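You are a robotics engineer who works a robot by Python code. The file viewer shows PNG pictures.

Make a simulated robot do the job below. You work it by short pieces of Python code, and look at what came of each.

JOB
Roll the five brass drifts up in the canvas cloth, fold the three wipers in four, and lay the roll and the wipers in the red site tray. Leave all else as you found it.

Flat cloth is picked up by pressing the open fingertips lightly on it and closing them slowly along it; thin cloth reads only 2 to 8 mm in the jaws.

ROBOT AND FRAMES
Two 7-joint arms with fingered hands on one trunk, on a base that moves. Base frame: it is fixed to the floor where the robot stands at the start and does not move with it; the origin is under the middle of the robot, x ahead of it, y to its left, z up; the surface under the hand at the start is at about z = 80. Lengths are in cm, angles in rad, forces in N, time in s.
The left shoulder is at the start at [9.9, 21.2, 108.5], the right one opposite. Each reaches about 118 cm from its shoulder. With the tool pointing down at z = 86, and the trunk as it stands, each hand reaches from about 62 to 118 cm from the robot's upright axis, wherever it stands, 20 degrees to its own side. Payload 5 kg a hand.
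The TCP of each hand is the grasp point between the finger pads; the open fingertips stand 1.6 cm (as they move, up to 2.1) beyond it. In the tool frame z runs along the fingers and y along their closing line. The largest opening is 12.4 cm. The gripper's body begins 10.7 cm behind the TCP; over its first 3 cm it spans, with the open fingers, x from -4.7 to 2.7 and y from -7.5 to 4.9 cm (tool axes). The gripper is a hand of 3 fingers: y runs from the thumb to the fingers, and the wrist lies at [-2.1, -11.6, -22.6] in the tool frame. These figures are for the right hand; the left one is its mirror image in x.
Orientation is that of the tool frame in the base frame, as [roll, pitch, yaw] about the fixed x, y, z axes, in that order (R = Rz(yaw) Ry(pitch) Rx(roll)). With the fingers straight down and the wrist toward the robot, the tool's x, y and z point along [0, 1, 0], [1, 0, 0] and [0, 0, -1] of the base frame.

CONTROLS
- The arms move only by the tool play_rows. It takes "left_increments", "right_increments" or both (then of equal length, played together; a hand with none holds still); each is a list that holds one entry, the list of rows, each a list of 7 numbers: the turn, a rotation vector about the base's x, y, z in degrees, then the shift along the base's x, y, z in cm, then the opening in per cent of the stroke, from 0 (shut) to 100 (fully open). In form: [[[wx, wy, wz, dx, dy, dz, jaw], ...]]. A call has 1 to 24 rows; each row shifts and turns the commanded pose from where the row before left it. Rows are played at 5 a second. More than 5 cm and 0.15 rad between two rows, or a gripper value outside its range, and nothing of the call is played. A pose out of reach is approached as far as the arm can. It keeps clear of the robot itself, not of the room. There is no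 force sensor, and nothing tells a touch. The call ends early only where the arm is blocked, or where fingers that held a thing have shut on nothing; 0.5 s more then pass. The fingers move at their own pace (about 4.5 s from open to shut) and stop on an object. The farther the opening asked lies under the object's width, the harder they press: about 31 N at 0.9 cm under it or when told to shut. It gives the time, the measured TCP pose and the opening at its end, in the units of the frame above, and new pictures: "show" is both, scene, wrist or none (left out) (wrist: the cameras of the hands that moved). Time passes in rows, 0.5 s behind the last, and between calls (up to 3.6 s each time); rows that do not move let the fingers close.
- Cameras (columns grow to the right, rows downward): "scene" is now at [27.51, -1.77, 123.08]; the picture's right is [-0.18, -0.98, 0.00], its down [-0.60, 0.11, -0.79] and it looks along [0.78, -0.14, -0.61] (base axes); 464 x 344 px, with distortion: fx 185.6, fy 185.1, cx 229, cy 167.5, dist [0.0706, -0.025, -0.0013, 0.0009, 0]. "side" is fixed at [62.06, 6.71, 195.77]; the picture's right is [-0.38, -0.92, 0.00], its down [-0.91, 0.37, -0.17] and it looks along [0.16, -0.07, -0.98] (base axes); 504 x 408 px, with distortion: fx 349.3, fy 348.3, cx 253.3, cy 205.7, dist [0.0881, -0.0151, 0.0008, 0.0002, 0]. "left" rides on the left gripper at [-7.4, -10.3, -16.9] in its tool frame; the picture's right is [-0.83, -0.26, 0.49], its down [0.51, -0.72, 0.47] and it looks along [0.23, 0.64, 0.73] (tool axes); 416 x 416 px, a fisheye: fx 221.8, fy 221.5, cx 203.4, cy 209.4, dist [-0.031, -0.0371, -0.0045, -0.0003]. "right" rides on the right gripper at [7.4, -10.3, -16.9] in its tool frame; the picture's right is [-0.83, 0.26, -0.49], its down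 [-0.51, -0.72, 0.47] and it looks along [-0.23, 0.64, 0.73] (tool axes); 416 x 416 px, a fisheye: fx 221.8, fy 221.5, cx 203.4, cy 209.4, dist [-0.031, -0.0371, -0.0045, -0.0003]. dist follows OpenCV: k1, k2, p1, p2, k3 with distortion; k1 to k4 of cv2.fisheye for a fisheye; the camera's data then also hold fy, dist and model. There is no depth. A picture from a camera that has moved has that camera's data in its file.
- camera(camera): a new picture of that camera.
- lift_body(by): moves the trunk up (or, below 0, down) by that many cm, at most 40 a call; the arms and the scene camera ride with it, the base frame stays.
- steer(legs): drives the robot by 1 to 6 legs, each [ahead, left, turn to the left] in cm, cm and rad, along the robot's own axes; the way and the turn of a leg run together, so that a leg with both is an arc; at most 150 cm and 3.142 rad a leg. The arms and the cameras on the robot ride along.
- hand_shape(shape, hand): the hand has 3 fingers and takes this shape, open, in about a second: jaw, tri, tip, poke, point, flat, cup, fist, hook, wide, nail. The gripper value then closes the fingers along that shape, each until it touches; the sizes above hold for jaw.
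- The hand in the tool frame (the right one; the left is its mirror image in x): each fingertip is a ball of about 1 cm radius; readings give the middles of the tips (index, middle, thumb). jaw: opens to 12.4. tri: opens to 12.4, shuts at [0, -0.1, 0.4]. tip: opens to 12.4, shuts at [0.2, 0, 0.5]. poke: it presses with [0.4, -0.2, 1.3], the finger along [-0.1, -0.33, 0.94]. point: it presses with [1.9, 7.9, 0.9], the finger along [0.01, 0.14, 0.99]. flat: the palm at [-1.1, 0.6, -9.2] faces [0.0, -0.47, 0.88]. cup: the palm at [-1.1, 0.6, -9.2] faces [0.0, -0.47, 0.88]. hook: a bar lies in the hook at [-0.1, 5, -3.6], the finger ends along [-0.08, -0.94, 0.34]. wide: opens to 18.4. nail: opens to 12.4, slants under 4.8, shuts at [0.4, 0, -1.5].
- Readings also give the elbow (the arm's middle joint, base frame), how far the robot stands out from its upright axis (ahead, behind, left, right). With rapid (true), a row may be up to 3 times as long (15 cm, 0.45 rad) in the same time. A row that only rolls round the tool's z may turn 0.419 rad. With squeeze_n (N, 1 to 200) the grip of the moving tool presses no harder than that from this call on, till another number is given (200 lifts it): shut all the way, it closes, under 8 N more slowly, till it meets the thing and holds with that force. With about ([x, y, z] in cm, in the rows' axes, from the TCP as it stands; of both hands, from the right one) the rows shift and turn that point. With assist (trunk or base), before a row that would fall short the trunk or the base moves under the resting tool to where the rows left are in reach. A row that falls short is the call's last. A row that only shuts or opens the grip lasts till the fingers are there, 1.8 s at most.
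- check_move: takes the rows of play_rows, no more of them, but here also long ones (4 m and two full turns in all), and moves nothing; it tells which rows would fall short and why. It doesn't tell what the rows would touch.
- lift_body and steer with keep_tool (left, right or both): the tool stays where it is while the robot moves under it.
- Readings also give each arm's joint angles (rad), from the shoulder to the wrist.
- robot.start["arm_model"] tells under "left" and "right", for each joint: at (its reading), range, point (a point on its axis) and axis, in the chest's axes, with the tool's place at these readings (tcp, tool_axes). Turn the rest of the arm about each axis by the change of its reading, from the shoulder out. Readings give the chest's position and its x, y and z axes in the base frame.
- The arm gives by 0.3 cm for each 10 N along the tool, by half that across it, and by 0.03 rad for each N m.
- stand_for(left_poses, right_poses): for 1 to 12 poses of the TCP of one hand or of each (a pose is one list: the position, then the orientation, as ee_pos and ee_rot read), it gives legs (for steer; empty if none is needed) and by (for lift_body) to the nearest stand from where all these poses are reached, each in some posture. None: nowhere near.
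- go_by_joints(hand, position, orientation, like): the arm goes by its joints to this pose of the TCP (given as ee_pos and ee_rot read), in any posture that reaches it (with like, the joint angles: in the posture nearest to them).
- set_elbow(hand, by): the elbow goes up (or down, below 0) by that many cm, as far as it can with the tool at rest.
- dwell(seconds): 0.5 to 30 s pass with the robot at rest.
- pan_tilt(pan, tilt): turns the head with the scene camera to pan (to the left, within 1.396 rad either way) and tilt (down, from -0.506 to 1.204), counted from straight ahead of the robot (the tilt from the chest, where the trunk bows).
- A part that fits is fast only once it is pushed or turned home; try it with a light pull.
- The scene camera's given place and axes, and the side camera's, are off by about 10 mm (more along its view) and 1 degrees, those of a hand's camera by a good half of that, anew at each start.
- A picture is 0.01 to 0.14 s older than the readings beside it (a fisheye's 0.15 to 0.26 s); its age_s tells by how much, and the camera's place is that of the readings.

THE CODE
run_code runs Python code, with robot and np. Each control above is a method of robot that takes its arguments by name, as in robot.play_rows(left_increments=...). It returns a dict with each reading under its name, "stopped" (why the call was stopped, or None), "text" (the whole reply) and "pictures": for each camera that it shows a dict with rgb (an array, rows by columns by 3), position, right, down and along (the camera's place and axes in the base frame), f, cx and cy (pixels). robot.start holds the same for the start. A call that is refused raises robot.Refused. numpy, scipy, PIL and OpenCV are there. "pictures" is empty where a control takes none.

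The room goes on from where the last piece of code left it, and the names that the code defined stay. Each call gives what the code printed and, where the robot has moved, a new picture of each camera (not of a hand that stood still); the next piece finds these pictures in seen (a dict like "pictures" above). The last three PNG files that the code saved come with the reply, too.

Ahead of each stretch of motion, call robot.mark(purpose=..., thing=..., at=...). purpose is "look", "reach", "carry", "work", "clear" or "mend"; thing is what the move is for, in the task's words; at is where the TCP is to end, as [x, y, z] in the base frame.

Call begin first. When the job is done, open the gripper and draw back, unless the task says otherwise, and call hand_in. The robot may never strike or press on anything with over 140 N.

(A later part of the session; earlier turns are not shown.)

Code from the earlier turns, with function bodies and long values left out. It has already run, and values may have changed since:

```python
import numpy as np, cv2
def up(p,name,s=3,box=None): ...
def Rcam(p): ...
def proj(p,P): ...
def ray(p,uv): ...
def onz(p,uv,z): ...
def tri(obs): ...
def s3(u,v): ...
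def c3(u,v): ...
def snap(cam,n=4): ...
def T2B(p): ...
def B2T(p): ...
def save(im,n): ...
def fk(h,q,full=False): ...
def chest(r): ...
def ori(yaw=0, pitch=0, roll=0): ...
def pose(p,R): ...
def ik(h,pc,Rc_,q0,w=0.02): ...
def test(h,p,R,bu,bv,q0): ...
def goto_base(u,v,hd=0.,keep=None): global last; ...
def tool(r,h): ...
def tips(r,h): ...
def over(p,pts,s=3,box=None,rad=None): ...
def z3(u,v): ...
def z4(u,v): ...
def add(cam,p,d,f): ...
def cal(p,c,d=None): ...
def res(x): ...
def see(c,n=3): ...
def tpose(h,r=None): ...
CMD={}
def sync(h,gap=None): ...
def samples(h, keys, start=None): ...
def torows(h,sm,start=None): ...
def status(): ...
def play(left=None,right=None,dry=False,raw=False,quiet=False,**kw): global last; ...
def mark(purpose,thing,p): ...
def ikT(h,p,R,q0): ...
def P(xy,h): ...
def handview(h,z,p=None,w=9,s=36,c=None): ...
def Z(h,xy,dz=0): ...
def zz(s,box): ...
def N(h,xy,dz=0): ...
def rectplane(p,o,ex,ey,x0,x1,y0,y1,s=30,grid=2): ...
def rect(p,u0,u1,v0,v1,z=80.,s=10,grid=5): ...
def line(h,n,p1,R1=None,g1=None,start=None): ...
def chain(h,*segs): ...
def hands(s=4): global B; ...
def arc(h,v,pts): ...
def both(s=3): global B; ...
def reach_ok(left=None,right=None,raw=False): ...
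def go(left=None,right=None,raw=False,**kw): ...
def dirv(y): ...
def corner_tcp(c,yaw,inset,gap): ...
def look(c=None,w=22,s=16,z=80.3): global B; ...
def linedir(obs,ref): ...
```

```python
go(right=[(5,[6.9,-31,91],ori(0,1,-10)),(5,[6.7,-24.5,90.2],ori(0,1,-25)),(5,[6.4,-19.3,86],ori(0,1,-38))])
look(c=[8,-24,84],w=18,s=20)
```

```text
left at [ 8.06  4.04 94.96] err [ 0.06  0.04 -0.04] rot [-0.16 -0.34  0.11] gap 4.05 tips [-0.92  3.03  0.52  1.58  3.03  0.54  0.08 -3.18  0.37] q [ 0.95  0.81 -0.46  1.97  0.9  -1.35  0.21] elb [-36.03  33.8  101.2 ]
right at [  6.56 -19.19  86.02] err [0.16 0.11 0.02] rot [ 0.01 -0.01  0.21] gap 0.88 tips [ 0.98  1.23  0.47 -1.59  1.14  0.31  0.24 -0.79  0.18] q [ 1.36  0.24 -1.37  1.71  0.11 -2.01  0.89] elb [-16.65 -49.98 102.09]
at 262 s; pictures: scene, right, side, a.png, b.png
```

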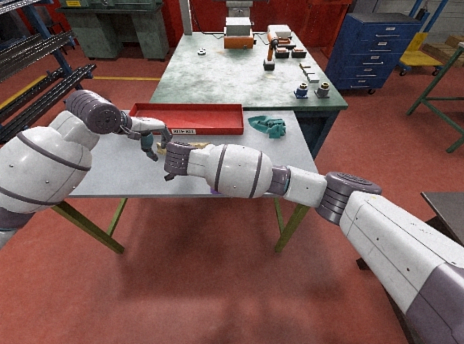

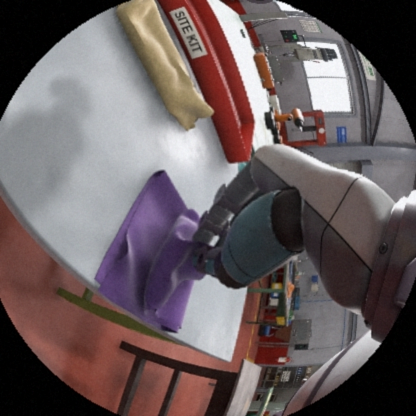

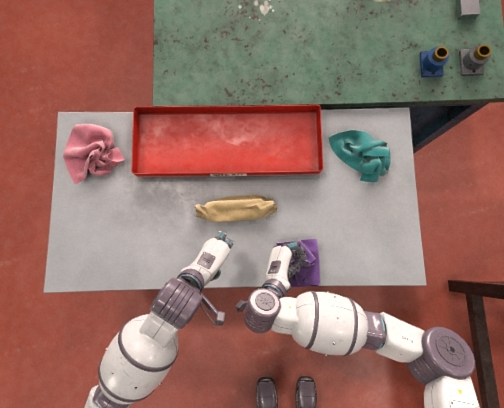

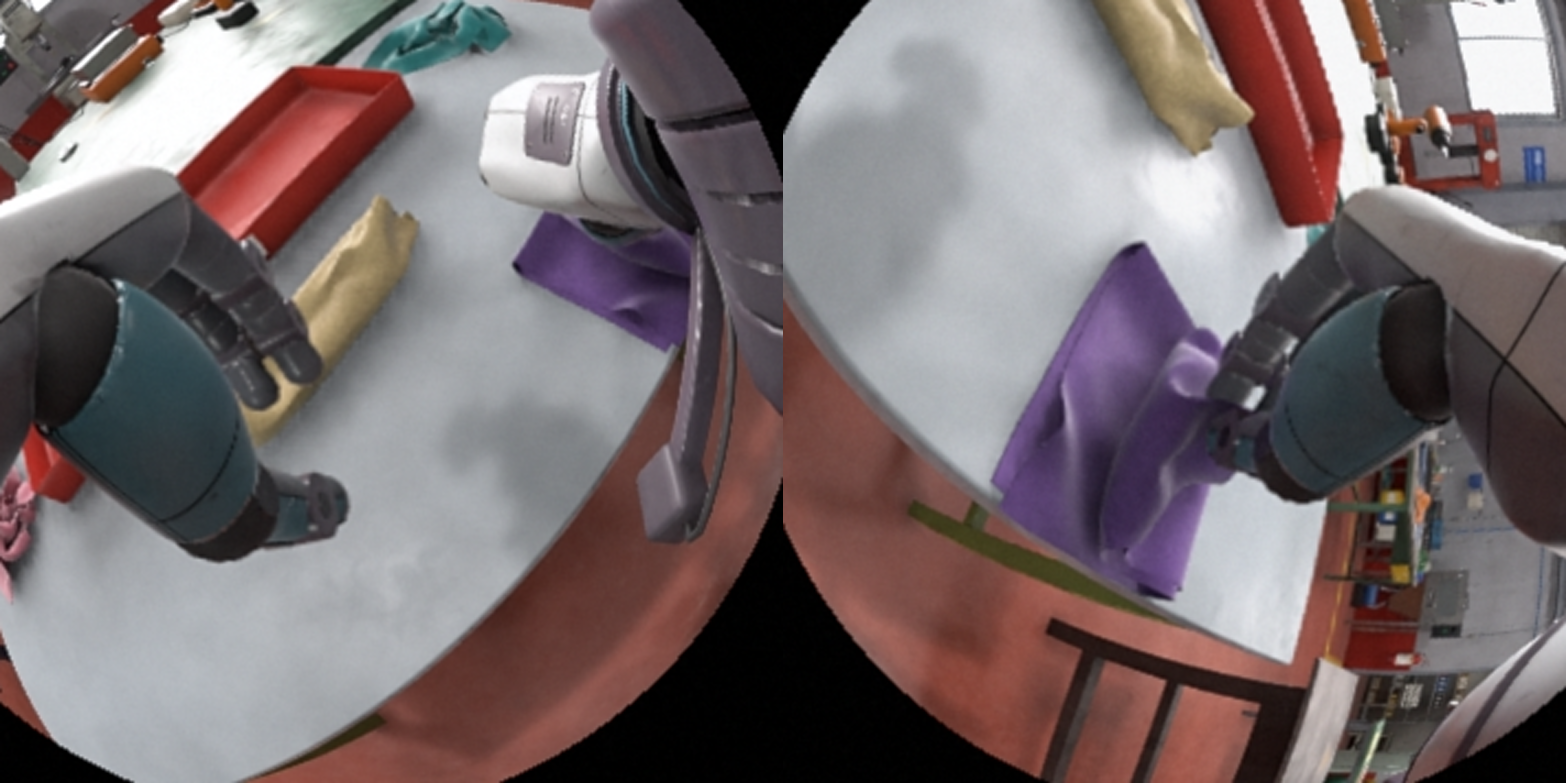

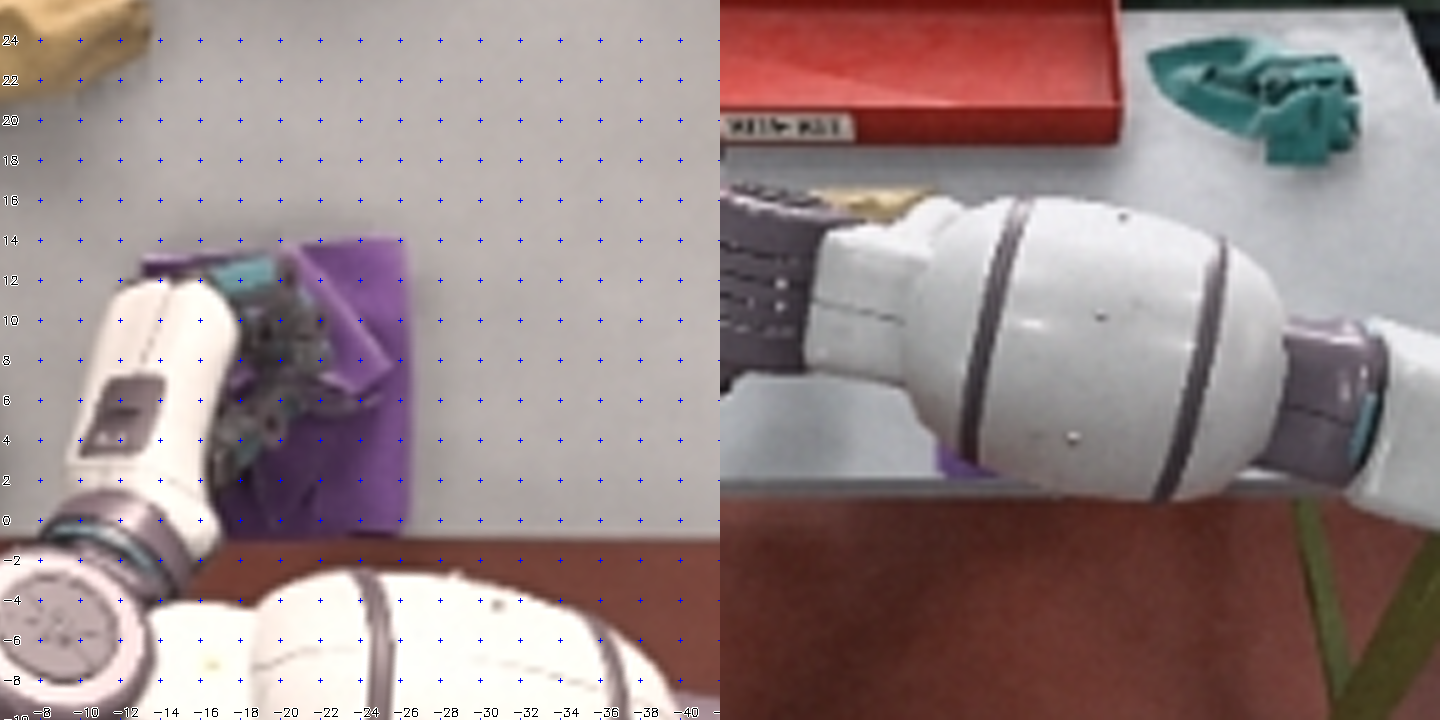

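```python
mark('mend','purple wiper: lay the end back',[7.3,-42.3,81.9])
go(right=[(4,[6.7,-24.5,90.5],ori(0,1,-22)),(4,[6.9,-31,91],ori(0,1,-8)),(4,[7.1,-38,87],ori(0,1,0)),(5,[7.4,-42.5,82.2])],quiet=True)
go(right=chain('right',(2,[7.4,-42.6,81.8]),(9,None,None,4.6)),raw=True,quiet=True)
go(right=[(4,[7.4,-41,86]),(11,[7.3,-31,88],ori(80,1),5.0)])
look(c=[8,-28,82],w=18,s=20)
```

```text
left at [ 8.06  4.04 94.97] err [ 0.06  0.04 -0.03] rot [-0.16 -0.34  0.11] gap 4.05 tips [-0.92  3.03  0.52  1.58  3.03  0.54  0.08 -3.18  0.37] q [ 0.95  0.81 -0.46  1.97  0.9  -1.35  0.21] elb [-35.97  33.83 101.09]
right at [  7.4  -30.94  88.09] err [0.1  0.06 0.09] rot [0.05 0.22 0.25] gap 4.75 tips [ 0.96  3.54  0.52 -1.68  3.53  0.45  0.06 -3.57  0.36] q [ 1.31  0.75 -1.02  1.7   1.51 -1.14 -0.66] elb [-25.45 -72.53 107.12]
at 273 s; pictures: scene, right, side, a.png, b.png
```

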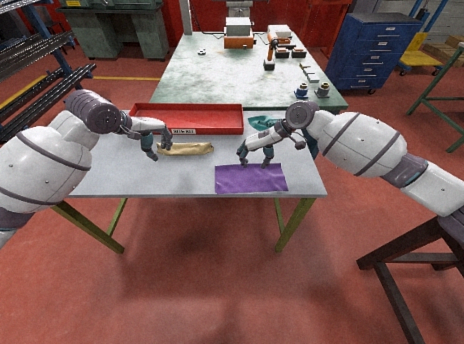

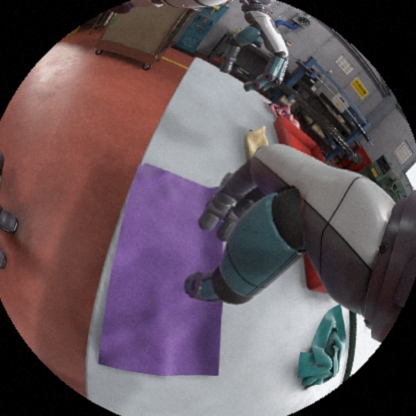

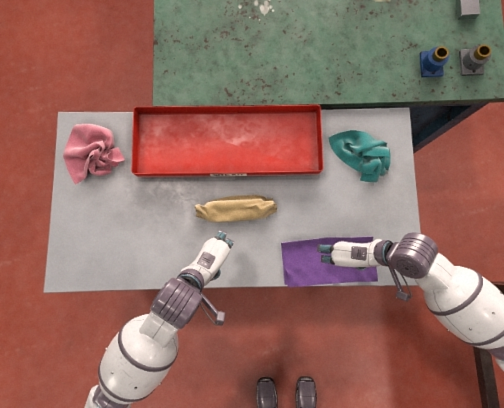

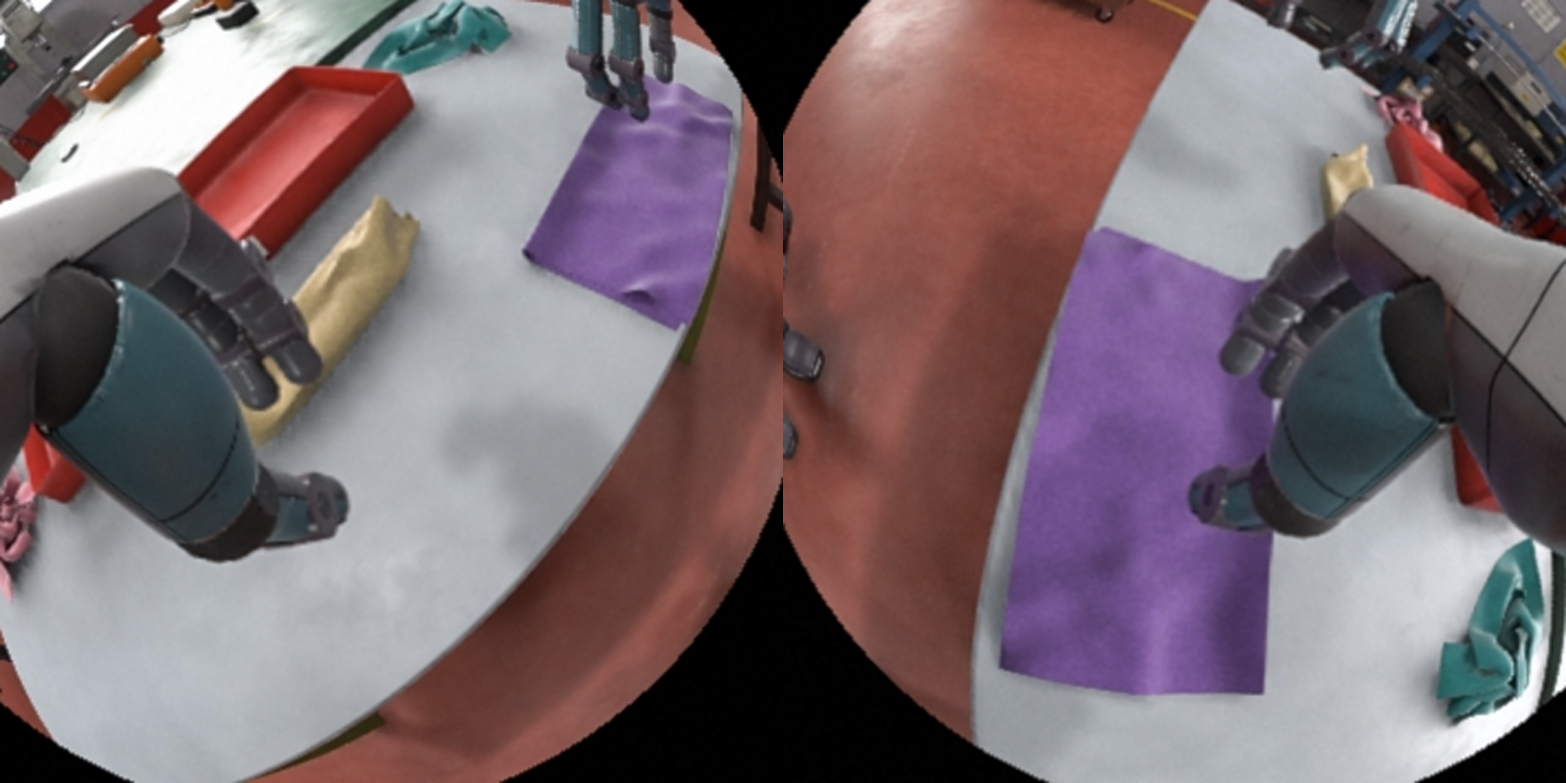

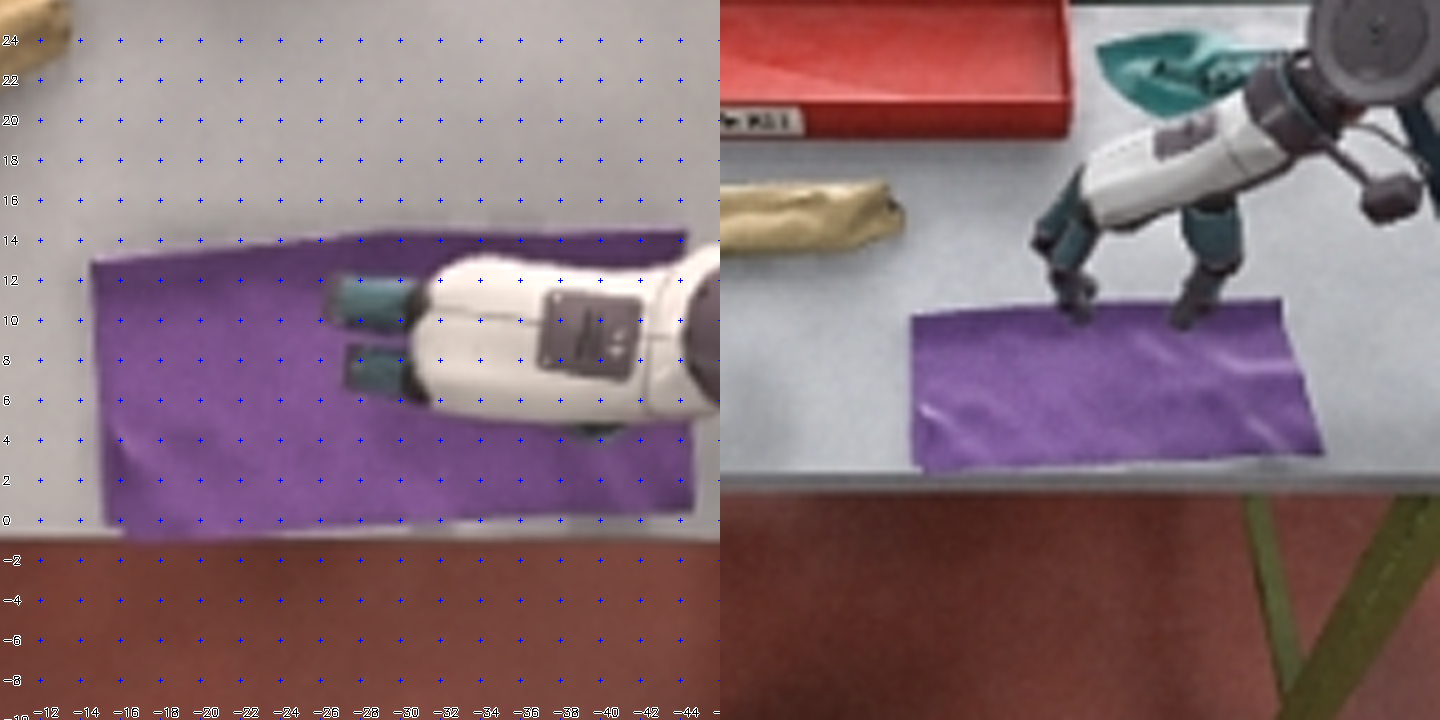

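```python
mark('reach','purple wiper, middle of the strip',[7.2,-29.75,81.4])
go(right=[(5,[7.1,-29.75,83.2],ori(92.5,1),5.4),(3,[7.1,-29.75,81.35])])
mark('work','purple wiper: second fold',[7.5,-29.7,97])
play(right=chain('right',(15,[7.1,-29.75,81.2],None,0),(4,None)),raw=True,squeeze_n=18)
go(right=[(12,[8,-29.7,96.5])])
look(c=[8,-28,92],w=18,s=20)
```

```text
left at [ 8.01  4.04 95.01] err [0.01 0.04 0.01] rot [-0.21 -0.45  0.11] gap 4.05 tips [-0.92  3.03  0.52  1.58  3.03  0.54  0.08 -3.18  0.37] q [ 0.95  0.81 -0.46  1.97  0.9  -1.35  0.21] elb [-36.08  33.79 101.22]
right at [  7.19 -29.61  81.61] err [0.09 0.14 0.26] rot [ 0.    0.11 -0.17] gap 5.21 tips [ 0.91  3.6   0.48 -1.5   3.69  0.49  0.02 -3.79  0.39] q [ 1.28  0.67 -1.06  1.56  1.58 -1.18 -0.96] elb [-24.42 -69.44 104.7 ]
left at [ 8.03  4.04 94.99] err [ 0.03  0.04 -0.01] rot [-0.21 -0.45  0.11] gap 4.05 tips [-0.92  3.03  0.52  1.58  3.03  0.54  0.08 -3.18  0.37] q [ 0.95  0.81 -0.46  1.97  0.9  -1.35  0.21] elb [-36.08  33.79 101.22]
right at [  7.15 -29.66  81.41] err [0.05 0.09 0.21] rot [ 0.11  0.23 -0.17] gap 0.97 tips [ 0.9   1.17  0.43 -1.46  1.18  0.31  0.13 -0.66  0.05] q [ 1.27  0.67 -1.06  1.56  1.58 -1.18 -0.96] elb [-24.49 -69.45 104.61]
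STOPPED stopped in row 8 (right hand): the held thing left the tool; the commanded pose is now the measured one
time: 281.8
left_ee_pos: [67.47, 14.93, 94.99]
left_ee_rot: [3.133, 0.0, 0.764]
left_finger_gap: 4.05
left_shape: jaw
left_fingertips: [[-0.92, 3.03, 0.52], [1.58, 3.03, 0.54], [0.08, -3.18, 0.37]]
left_joint angles: [0.949, 0.813, -0.463, 1.974, 0.899, -1.349, 0.213]
left_elbow: [37.19, 58.7, 101.22]
right_ee_pos: [55.05, -16.43, 92.02]
right_ee_rot: [3.124, -0.002, 2.808]
right_finger_gap: 0.0
right_shape: jaw
right_fingertips: [[0.78, 0.83, 0.45], [-1.63, 0.63, 0.3], [-0.02, -0.59, 0.27]]
right_joint angles: [1.384, 0.695, -1.019, 1.639, 1.627, -1.281, -0.85]
right_elbow: [11.81, -43.29, 108.62]
right joints allow a turn about the tool's z of: [3.316, -2.443]
trunk travel left (down, up): [-47.5, 8.8]
robot x, y, heading: [-7.2, 16.84, -0.367]
stands out: [79.0, 26.0, 65.0, 59.0]
chest position: [-3.29, 15.47, 129.29]
chest axes: [[0.8602, -0.3295, -0.3891], [0.3577, 0.9338, -0.0001], [0.3634, -0.1391, 0.9212]]
head pan, tilt: [0.002, 0.848]
stopped in row 8 (right hand): the held thing left the tool; the commanded pose is now the measured one
left at [ 8.05  4.04 94.99] err [ 0.05  0.04 -0.01] rot [-0.21 -0.45  0.11] gap 4.05 tips [-0.92  3.03  0.52  1.58  3.03  0.54  0.08 -3.18  0.37] q [ 0.95  0.81 -0.46  1.97  0.9  -1.35  0.21] elb [-36.08  33.79 101.22]
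right at [  7.89 -29.69  92.02] err [-0.11  0.01 -4.48] rot [ 0.    0.11 -0.28] gap 0.0 tips [ 0.78  0.83  0.45 -1.63  0.63  0.3  -0.02 -0.59  0.27] q [ 1.38  0.69 -1.02  1.64  1.63 -1.28 -0.85] elb [-22.61 -70.44 108.62]
Traceback (most recent call last):
  File "code82", line 6, in <module>
    go(right=[(12,[8,-29.7,96.5])])
    ~~^^^^^^^^^^^^^^^^^^^^^^^^^^^^^
  File "code55", line 14, in go
    return play(left=left,right=right,raw=raw,**kw)
  File "code10", line 57, in play
    raise RuntimeError('stopped')
RuntimeError: stopped
at 282 s; pictures: scene, right, side
```

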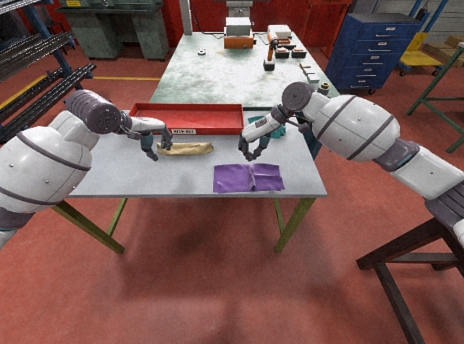

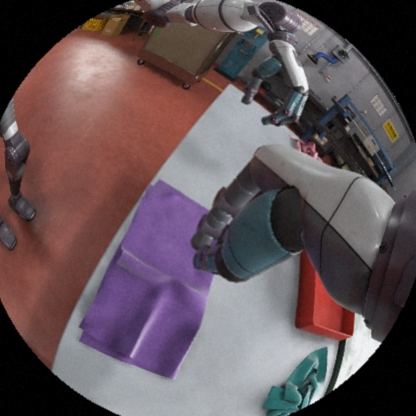

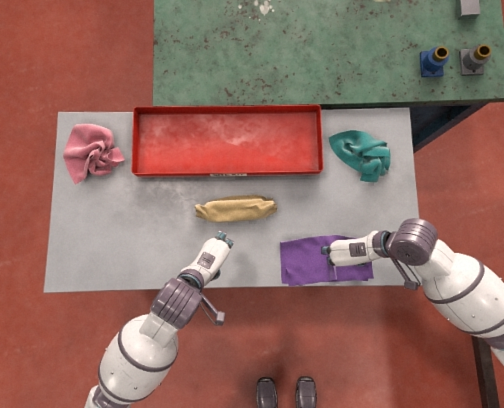

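```python
import inspect
status()
look(c=[8,-28,80],w=28,s=14)
```

```text
left at [ 8.05  4.04 94.99] err [ 0.05  0.04 -0.01] rot [-0.21 -0.45  0.11] gap 4.05 tips [-0.92  3.03  0.52  1.58  3.03  0.54  0.08 -3.18  0.37] q [ 0.95  0.81 -0.46  1.97  0.9  -1.35  0.21] elb [-36.08  33.79 101.22]
right at [  7.89 -29.69  92.02] err [0. 0. 0.] rot [0. 0. 0.] gap 0.0 tips [ 0.78  0.83  0.45 -1.63  0.63  0.3  -0.02 -0.59  0.27] q [ 1.38  0.69 -1.02  1.64  1.63 -1.28 -0.85] elb [-22.61 -70.44 108.62]
at 282 s; pictures: a.png, b.png
```

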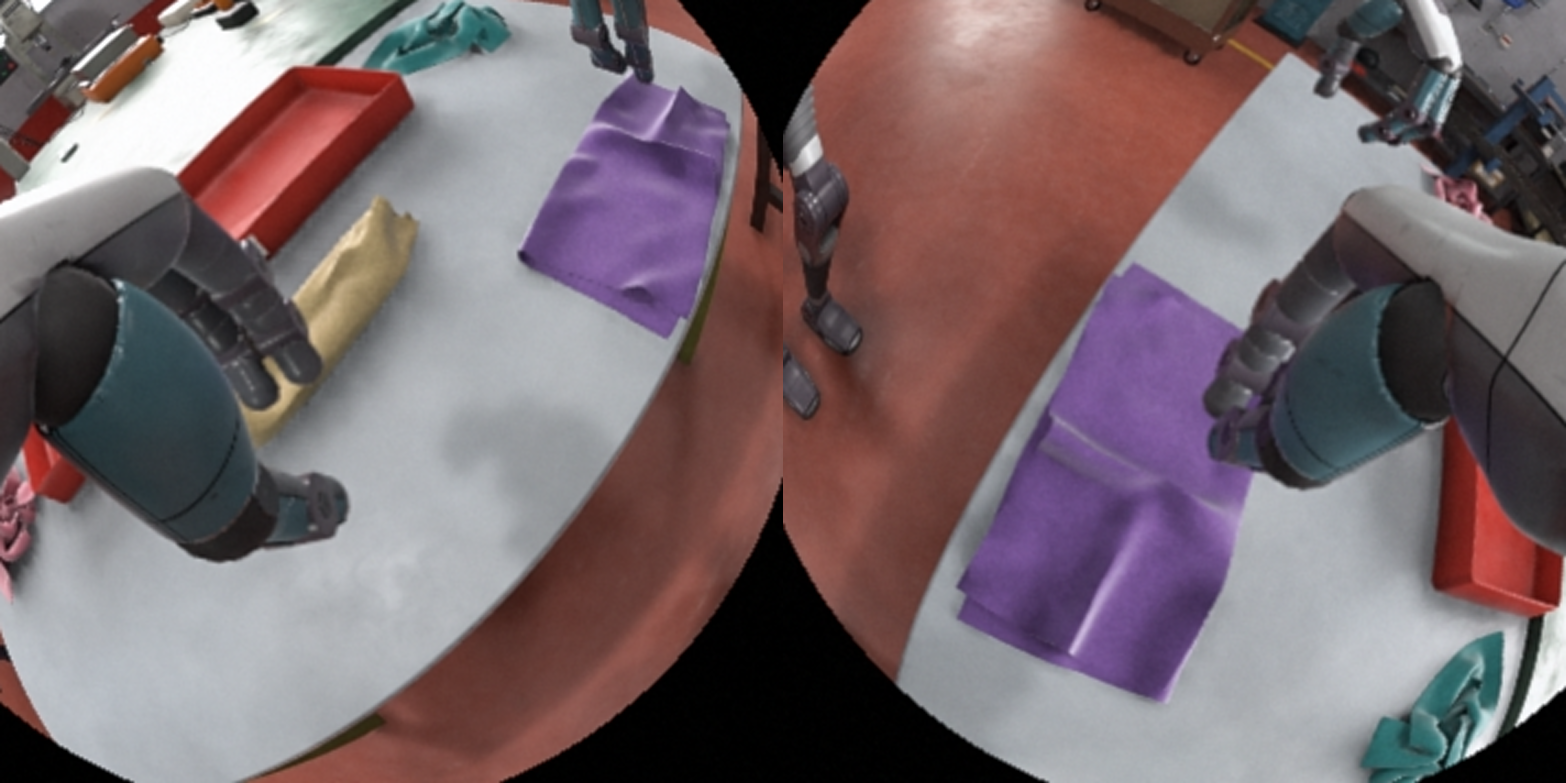

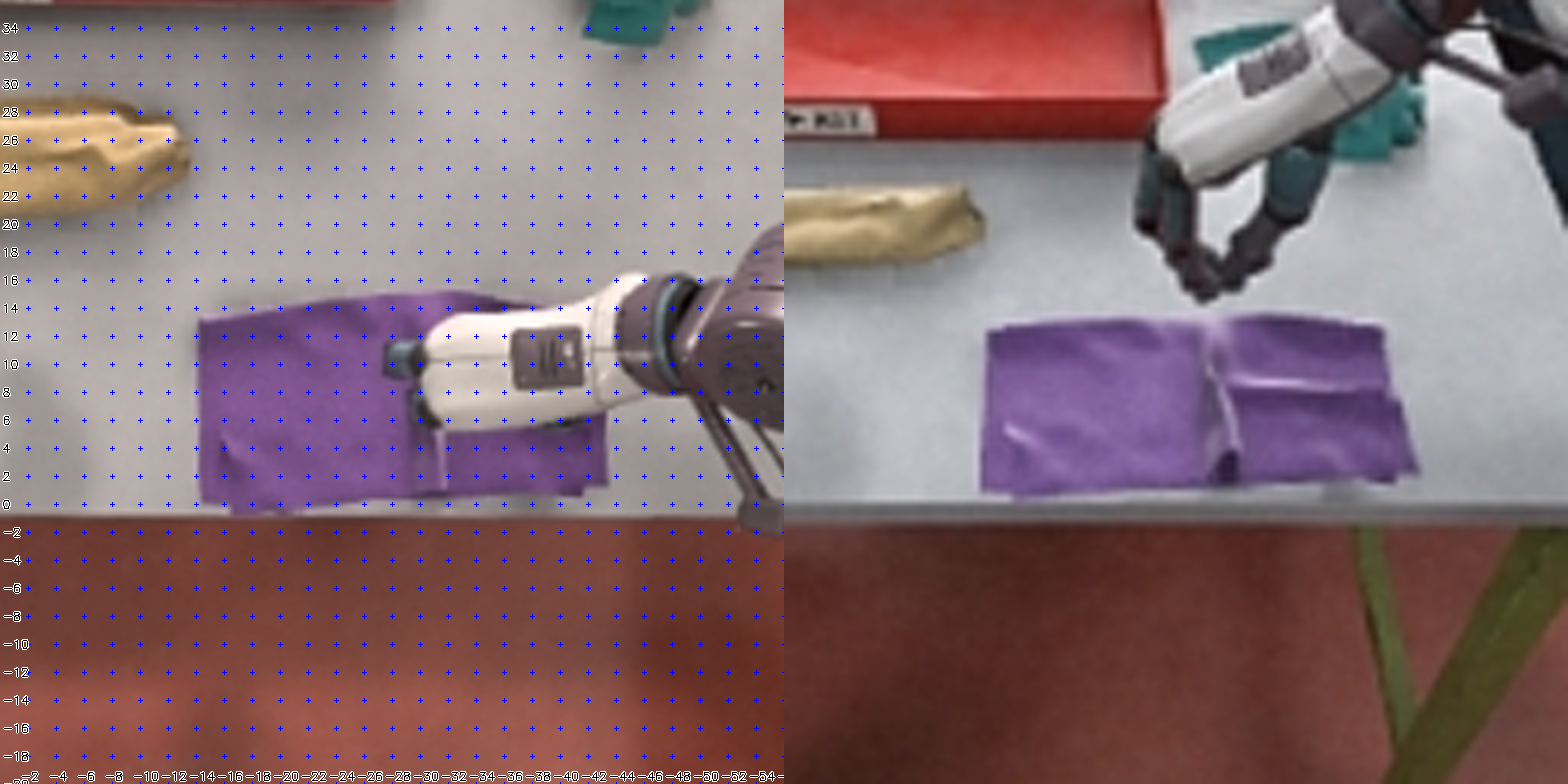

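```python
pr=see('right',4); pl=see('left',4); ps=see('scene',4)
a=rect(pr,-4,18,-48,-10,z=80.2,s=28,grid=2)
b=rect(pl,-4,18,-48,-10,z=80.2,s=28,grid=2)
c=rect(ps,-4,18,-48,-10,z=80.2,s=28,grid=2)
print(type(a),np.array(a).shape)
save(np.vstack([np.array(a),np.array(b)]),'a.png'); save(np.array(c),'b.png')
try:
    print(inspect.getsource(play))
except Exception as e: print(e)
print(CMD)
```

```text
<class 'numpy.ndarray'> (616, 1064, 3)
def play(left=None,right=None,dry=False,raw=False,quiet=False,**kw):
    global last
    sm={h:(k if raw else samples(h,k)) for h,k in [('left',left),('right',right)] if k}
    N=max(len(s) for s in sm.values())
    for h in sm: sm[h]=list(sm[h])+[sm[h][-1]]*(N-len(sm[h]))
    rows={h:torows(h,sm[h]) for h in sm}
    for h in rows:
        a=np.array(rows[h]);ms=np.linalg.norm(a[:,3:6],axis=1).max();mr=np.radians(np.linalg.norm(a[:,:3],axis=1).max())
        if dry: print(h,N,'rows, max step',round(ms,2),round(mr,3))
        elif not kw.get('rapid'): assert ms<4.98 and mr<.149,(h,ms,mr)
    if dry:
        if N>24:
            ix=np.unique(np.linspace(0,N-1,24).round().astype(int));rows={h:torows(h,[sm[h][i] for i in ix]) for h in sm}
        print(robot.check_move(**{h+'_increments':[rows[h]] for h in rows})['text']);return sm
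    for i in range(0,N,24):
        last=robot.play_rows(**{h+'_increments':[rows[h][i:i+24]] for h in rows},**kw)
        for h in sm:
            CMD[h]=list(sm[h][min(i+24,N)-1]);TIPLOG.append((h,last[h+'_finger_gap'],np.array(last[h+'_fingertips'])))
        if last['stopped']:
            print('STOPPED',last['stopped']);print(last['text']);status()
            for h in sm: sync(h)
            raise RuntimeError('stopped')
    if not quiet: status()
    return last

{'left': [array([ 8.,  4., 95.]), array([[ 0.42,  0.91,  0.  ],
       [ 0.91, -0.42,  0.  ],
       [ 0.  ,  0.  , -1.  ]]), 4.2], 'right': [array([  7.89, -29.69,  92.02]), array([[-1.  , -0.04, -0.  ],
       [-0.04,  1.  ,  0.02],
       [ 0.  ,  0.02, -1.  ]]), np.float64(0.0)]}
at 282 s; pictures: a.png, b.png
```

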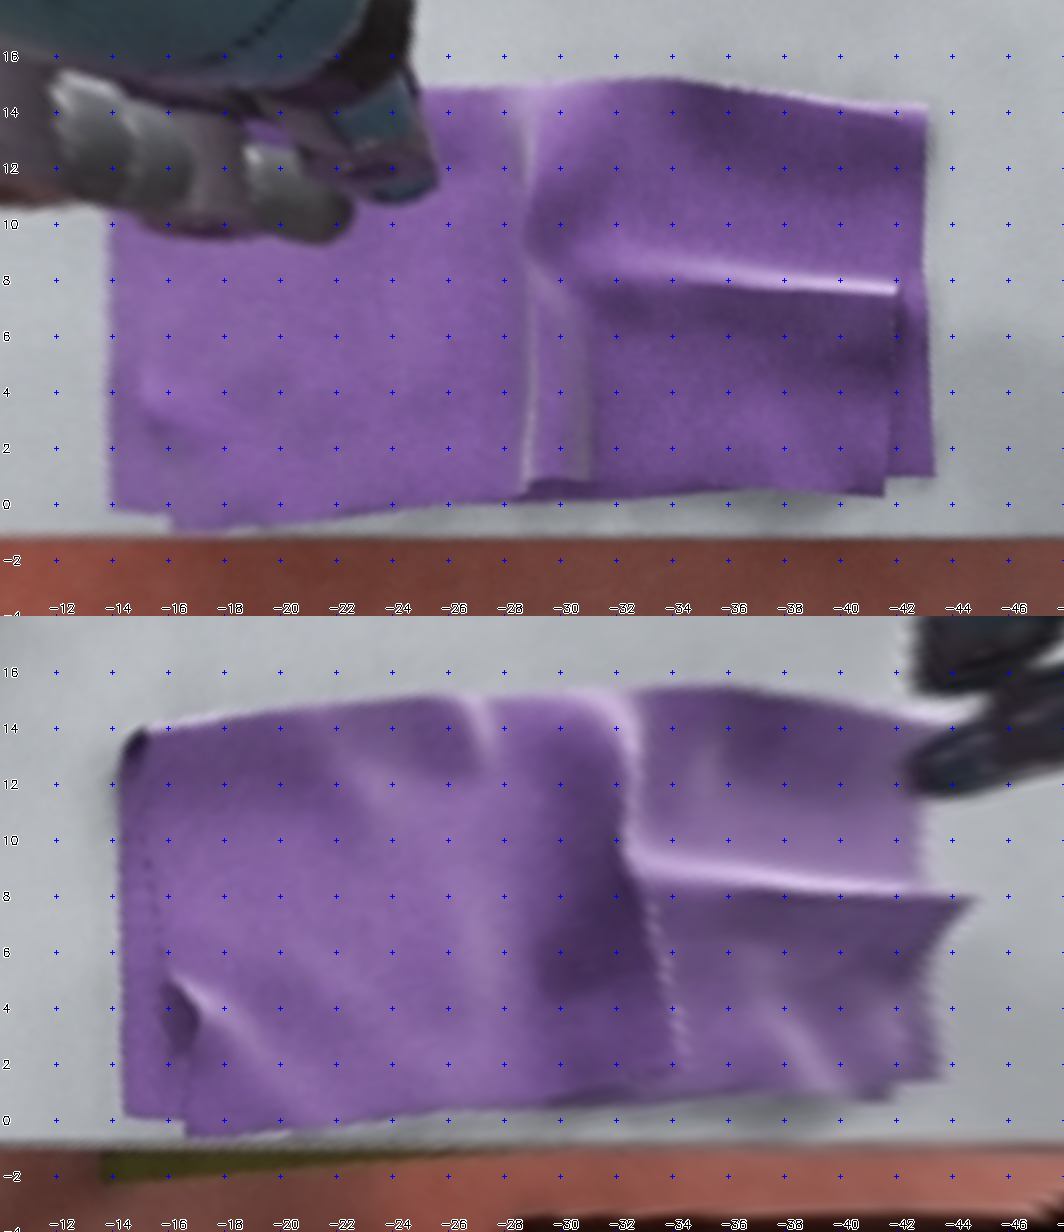

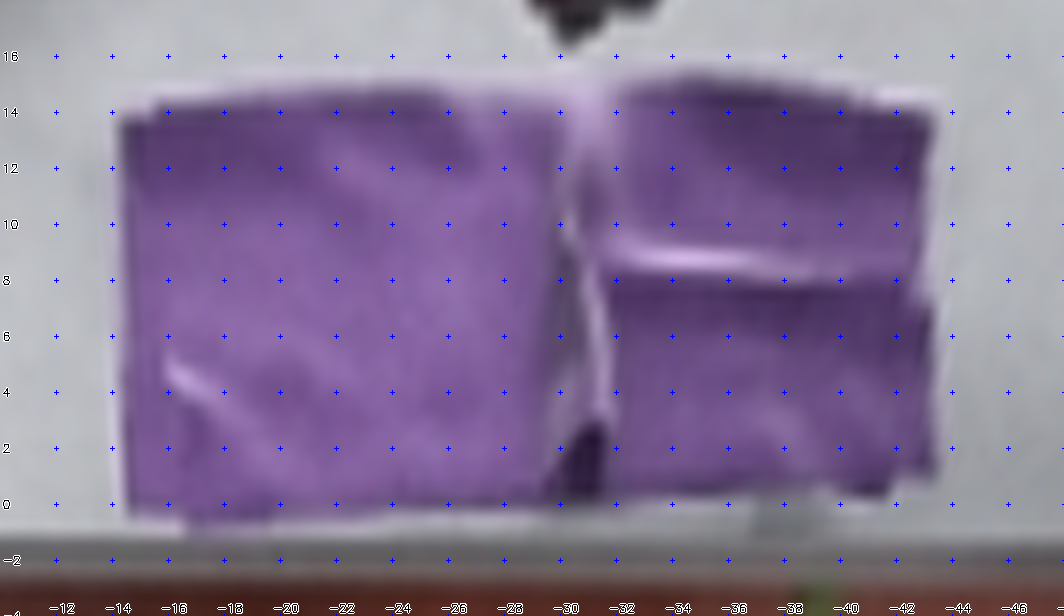

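```python
RL=ori(-90,2.5,0); RR=ori(90,0,0)
L=[(9,[2.2,-14.0,88.5],ori(-85,2.5,0),4.8),(4,[2.2,-18.1,83.6],RL,4.8),(3,Z('left',[2.2,-18.1],-0.3),RL,4.8)]
R_=[(9,[11.5,-19.5,88.0],RR,4.6),(4,[11.5,-17.4,83.4],RR,4.6),(3,Z('right',[11.5,-17.4],-0.3),RR,4.6)]
play(left=L,right=R_,dry=True);
```

```text
left 16 rows, max step 3.01 0.116
right 16 rows, max step 1.74 0.005
every row is in reach
left fingertips at the last pose, as now bent (base frame): [[52.1, -6.1, 81.2], [54.4, -6.9, 81.2], [55.3, -0.6, 81.0]]
right fingertips at the last pose, as now bent (base frame): [[62.4, -5.3, 80.9], [64.5, -6.4, 81.0], [62.6, -6.8, 81.1]]
at 282 s; pictures: scene, side
```

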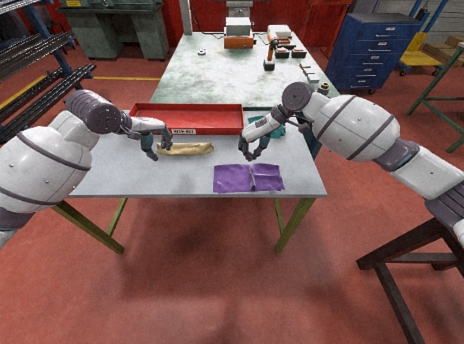

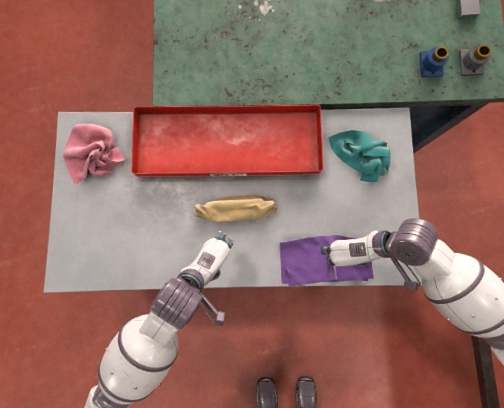

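```python
mark('reach','purple wiper',[11.5,-17.4,81.4])
go(left=L,right=R_)
look(c=[7,-20,80],w=16,s=24)
hands()
```

```text
left at [  2.23 -18.09  82.03] err [0.03 0.01 0.41] rot [ 0.12 -0.11  0.25] gap 4.84 tips [-0.94  3.37  0.45  1.52  3.31  0.5   0.03 -3.41  0.25] q [ 1.03  0.53 -0.77  1.72  1.31 -1.33 -0.81] elb [-29.15  22.11  95.7 ]
right at [ 11.4  -17.38  81.51] err [-0.1   0.02  0.11] rot [ 0.09 -0.17 -0.19] gap 4.71 tips [ 0.82  3.21  0.47 -1.61  3.2   0.42 -0.01 -3.4   0.38] q [ 1.35  0.44 -1.11  1.4   1.45 -1.15 -0.83] elb [-18.63 -59.46 103.7 ]
at 285 s; pictures: scene, right, left, side, b.png, a.png
```

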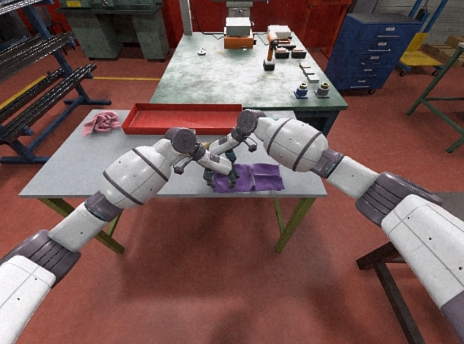

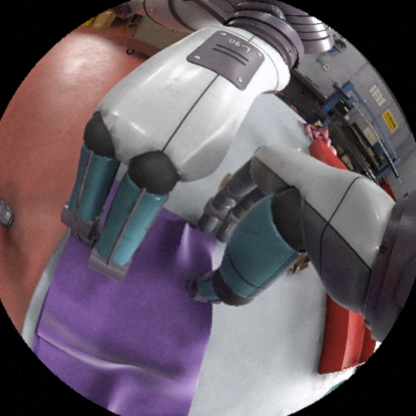

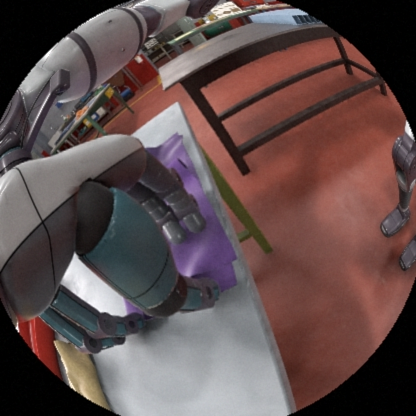

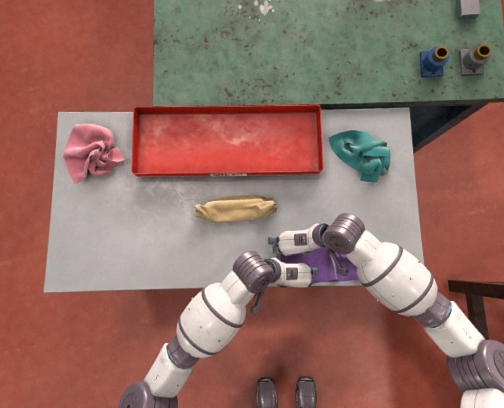

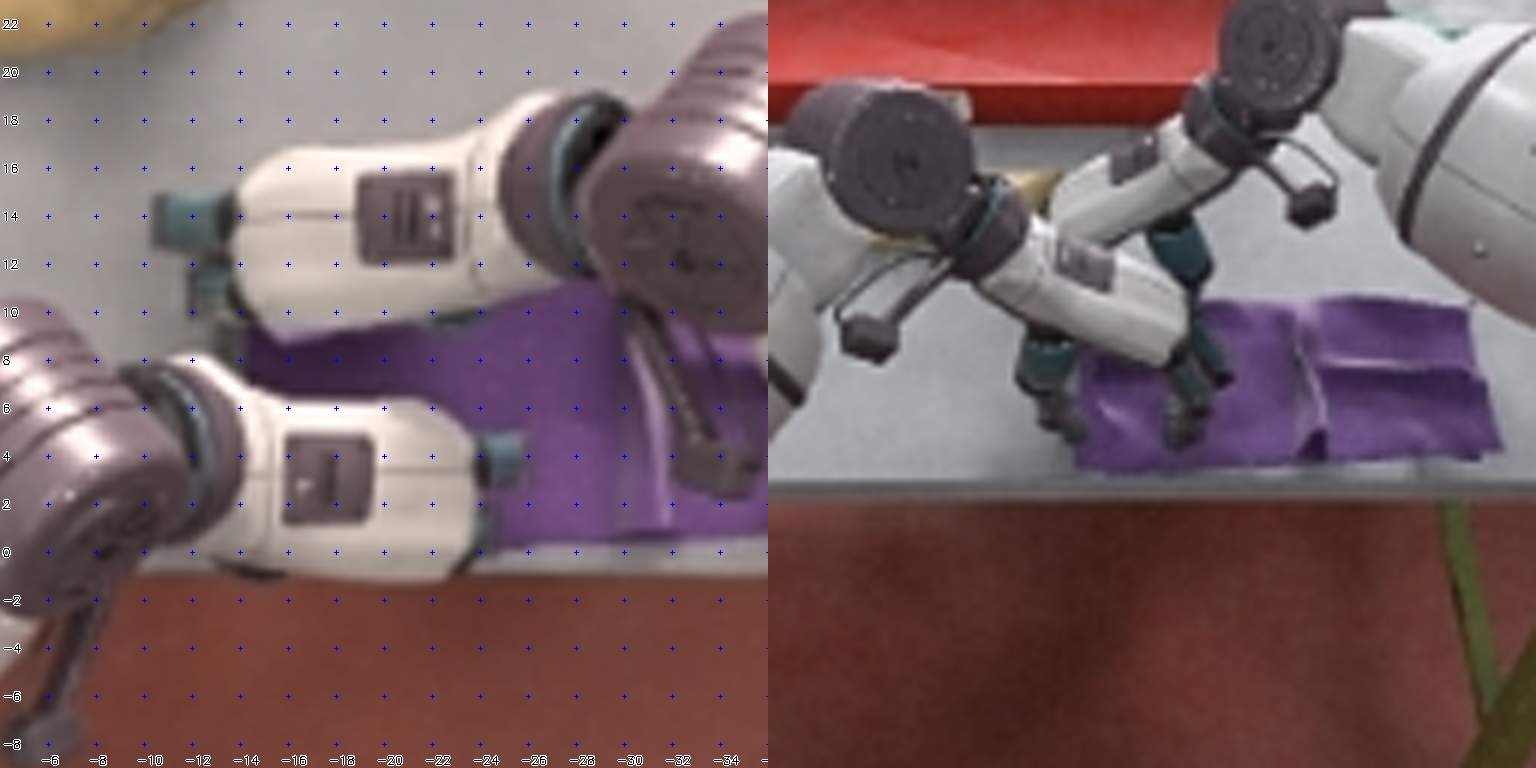

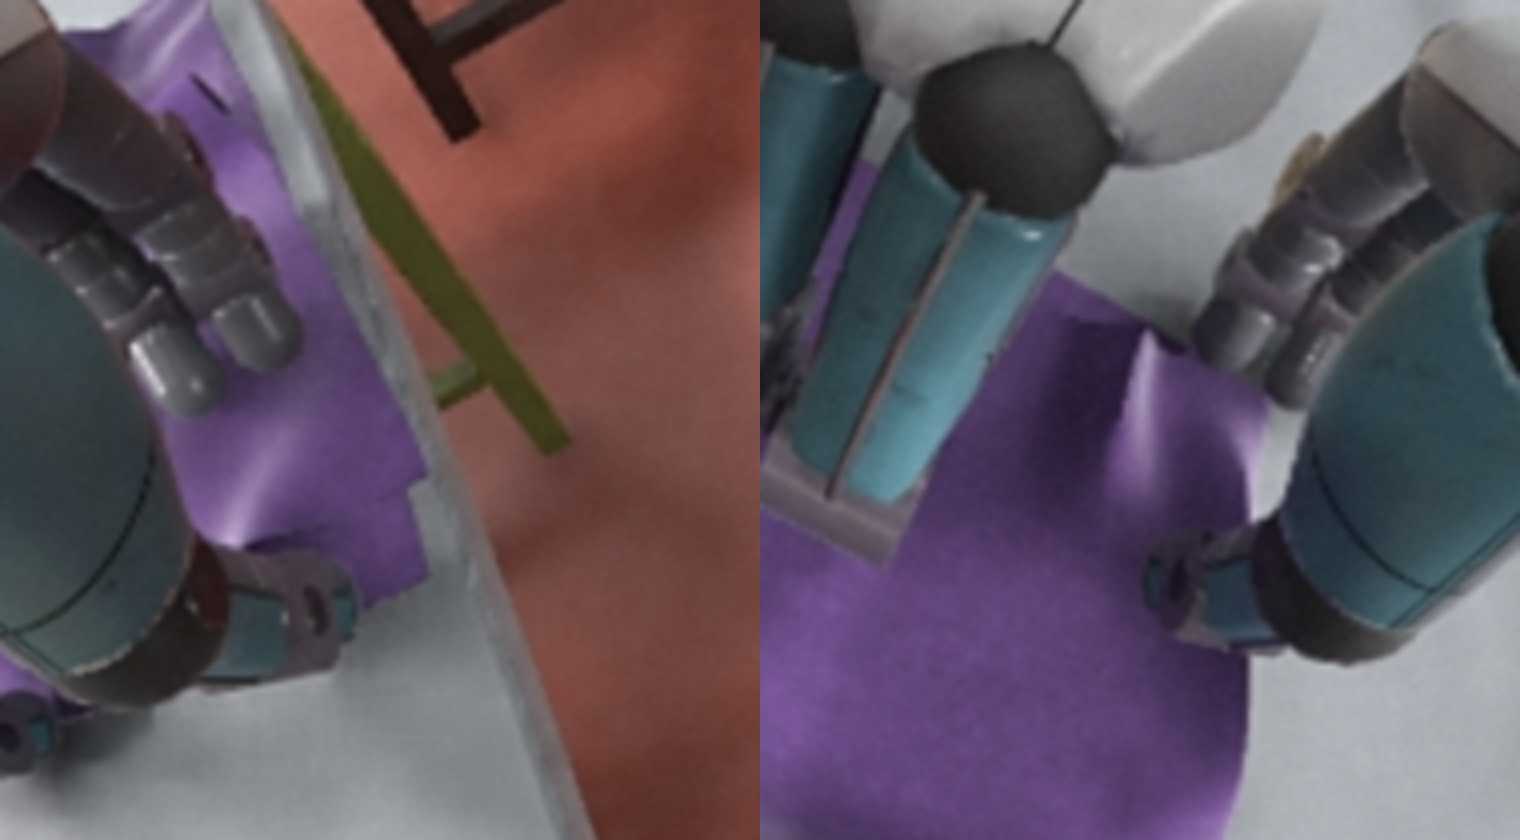

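```python
mark('reach','purple wiper',[11.5,-17.4,81.0])
L=chain('left',(2,[2.2,-18.1,81.62],RL,4.8),(9,[2.2,-18.1,81.52],RL,(0.0,)),(3,None,None,0))
R_=chain('right',(2,[11.5,-17.4,81.05],RR,4.6),(9,[11.5,-17.4,80.95],RR,(0.0,)),(3,None,None,0))
print([round(float(x[2]),2) for x in L])
go(left=L,right=R_,raw=True,squeeze_n=200)
look(c=[7,-20,80],w=16,s=24)
hands()
```

```text
[4.8, 4.8, 4.27, 3.73, 3.2, 2.67, 2.13, 1.6, 1.07, 0.53, 0.0, 0.0, 0.0, 0.0]
left at [  2.28 -18.05  81.81] err [0.08 0.05 0.29] rot [-0.57 -0.12  0.36] gap 0.86 tips [-0.8   1.41  0.41  1.48  1.32  0.46  0.   -0.69  0.07] q [ 1.03  0.53 -0.76  1.71  1.31 -1.32 -0.83] elb [-29.4   22.23  95.51]
right at [ 11.43 -17.35  81.43] err [-0.07  0.05  0.48] rot [ 0.26 -0.17 -0.19] gap 0.73 tips [ 0.66  1.4   0.42 -1.46  1.09  0.4   0.16 -0.45  0.13] q [ 1.35  0.44 -1.11  1.4   1.46 -1.15 -0.83] elb [-18.69 -59.38 103.6 ]
at 291 s; pictures: scene, right, left, side, b.png, a.png
```

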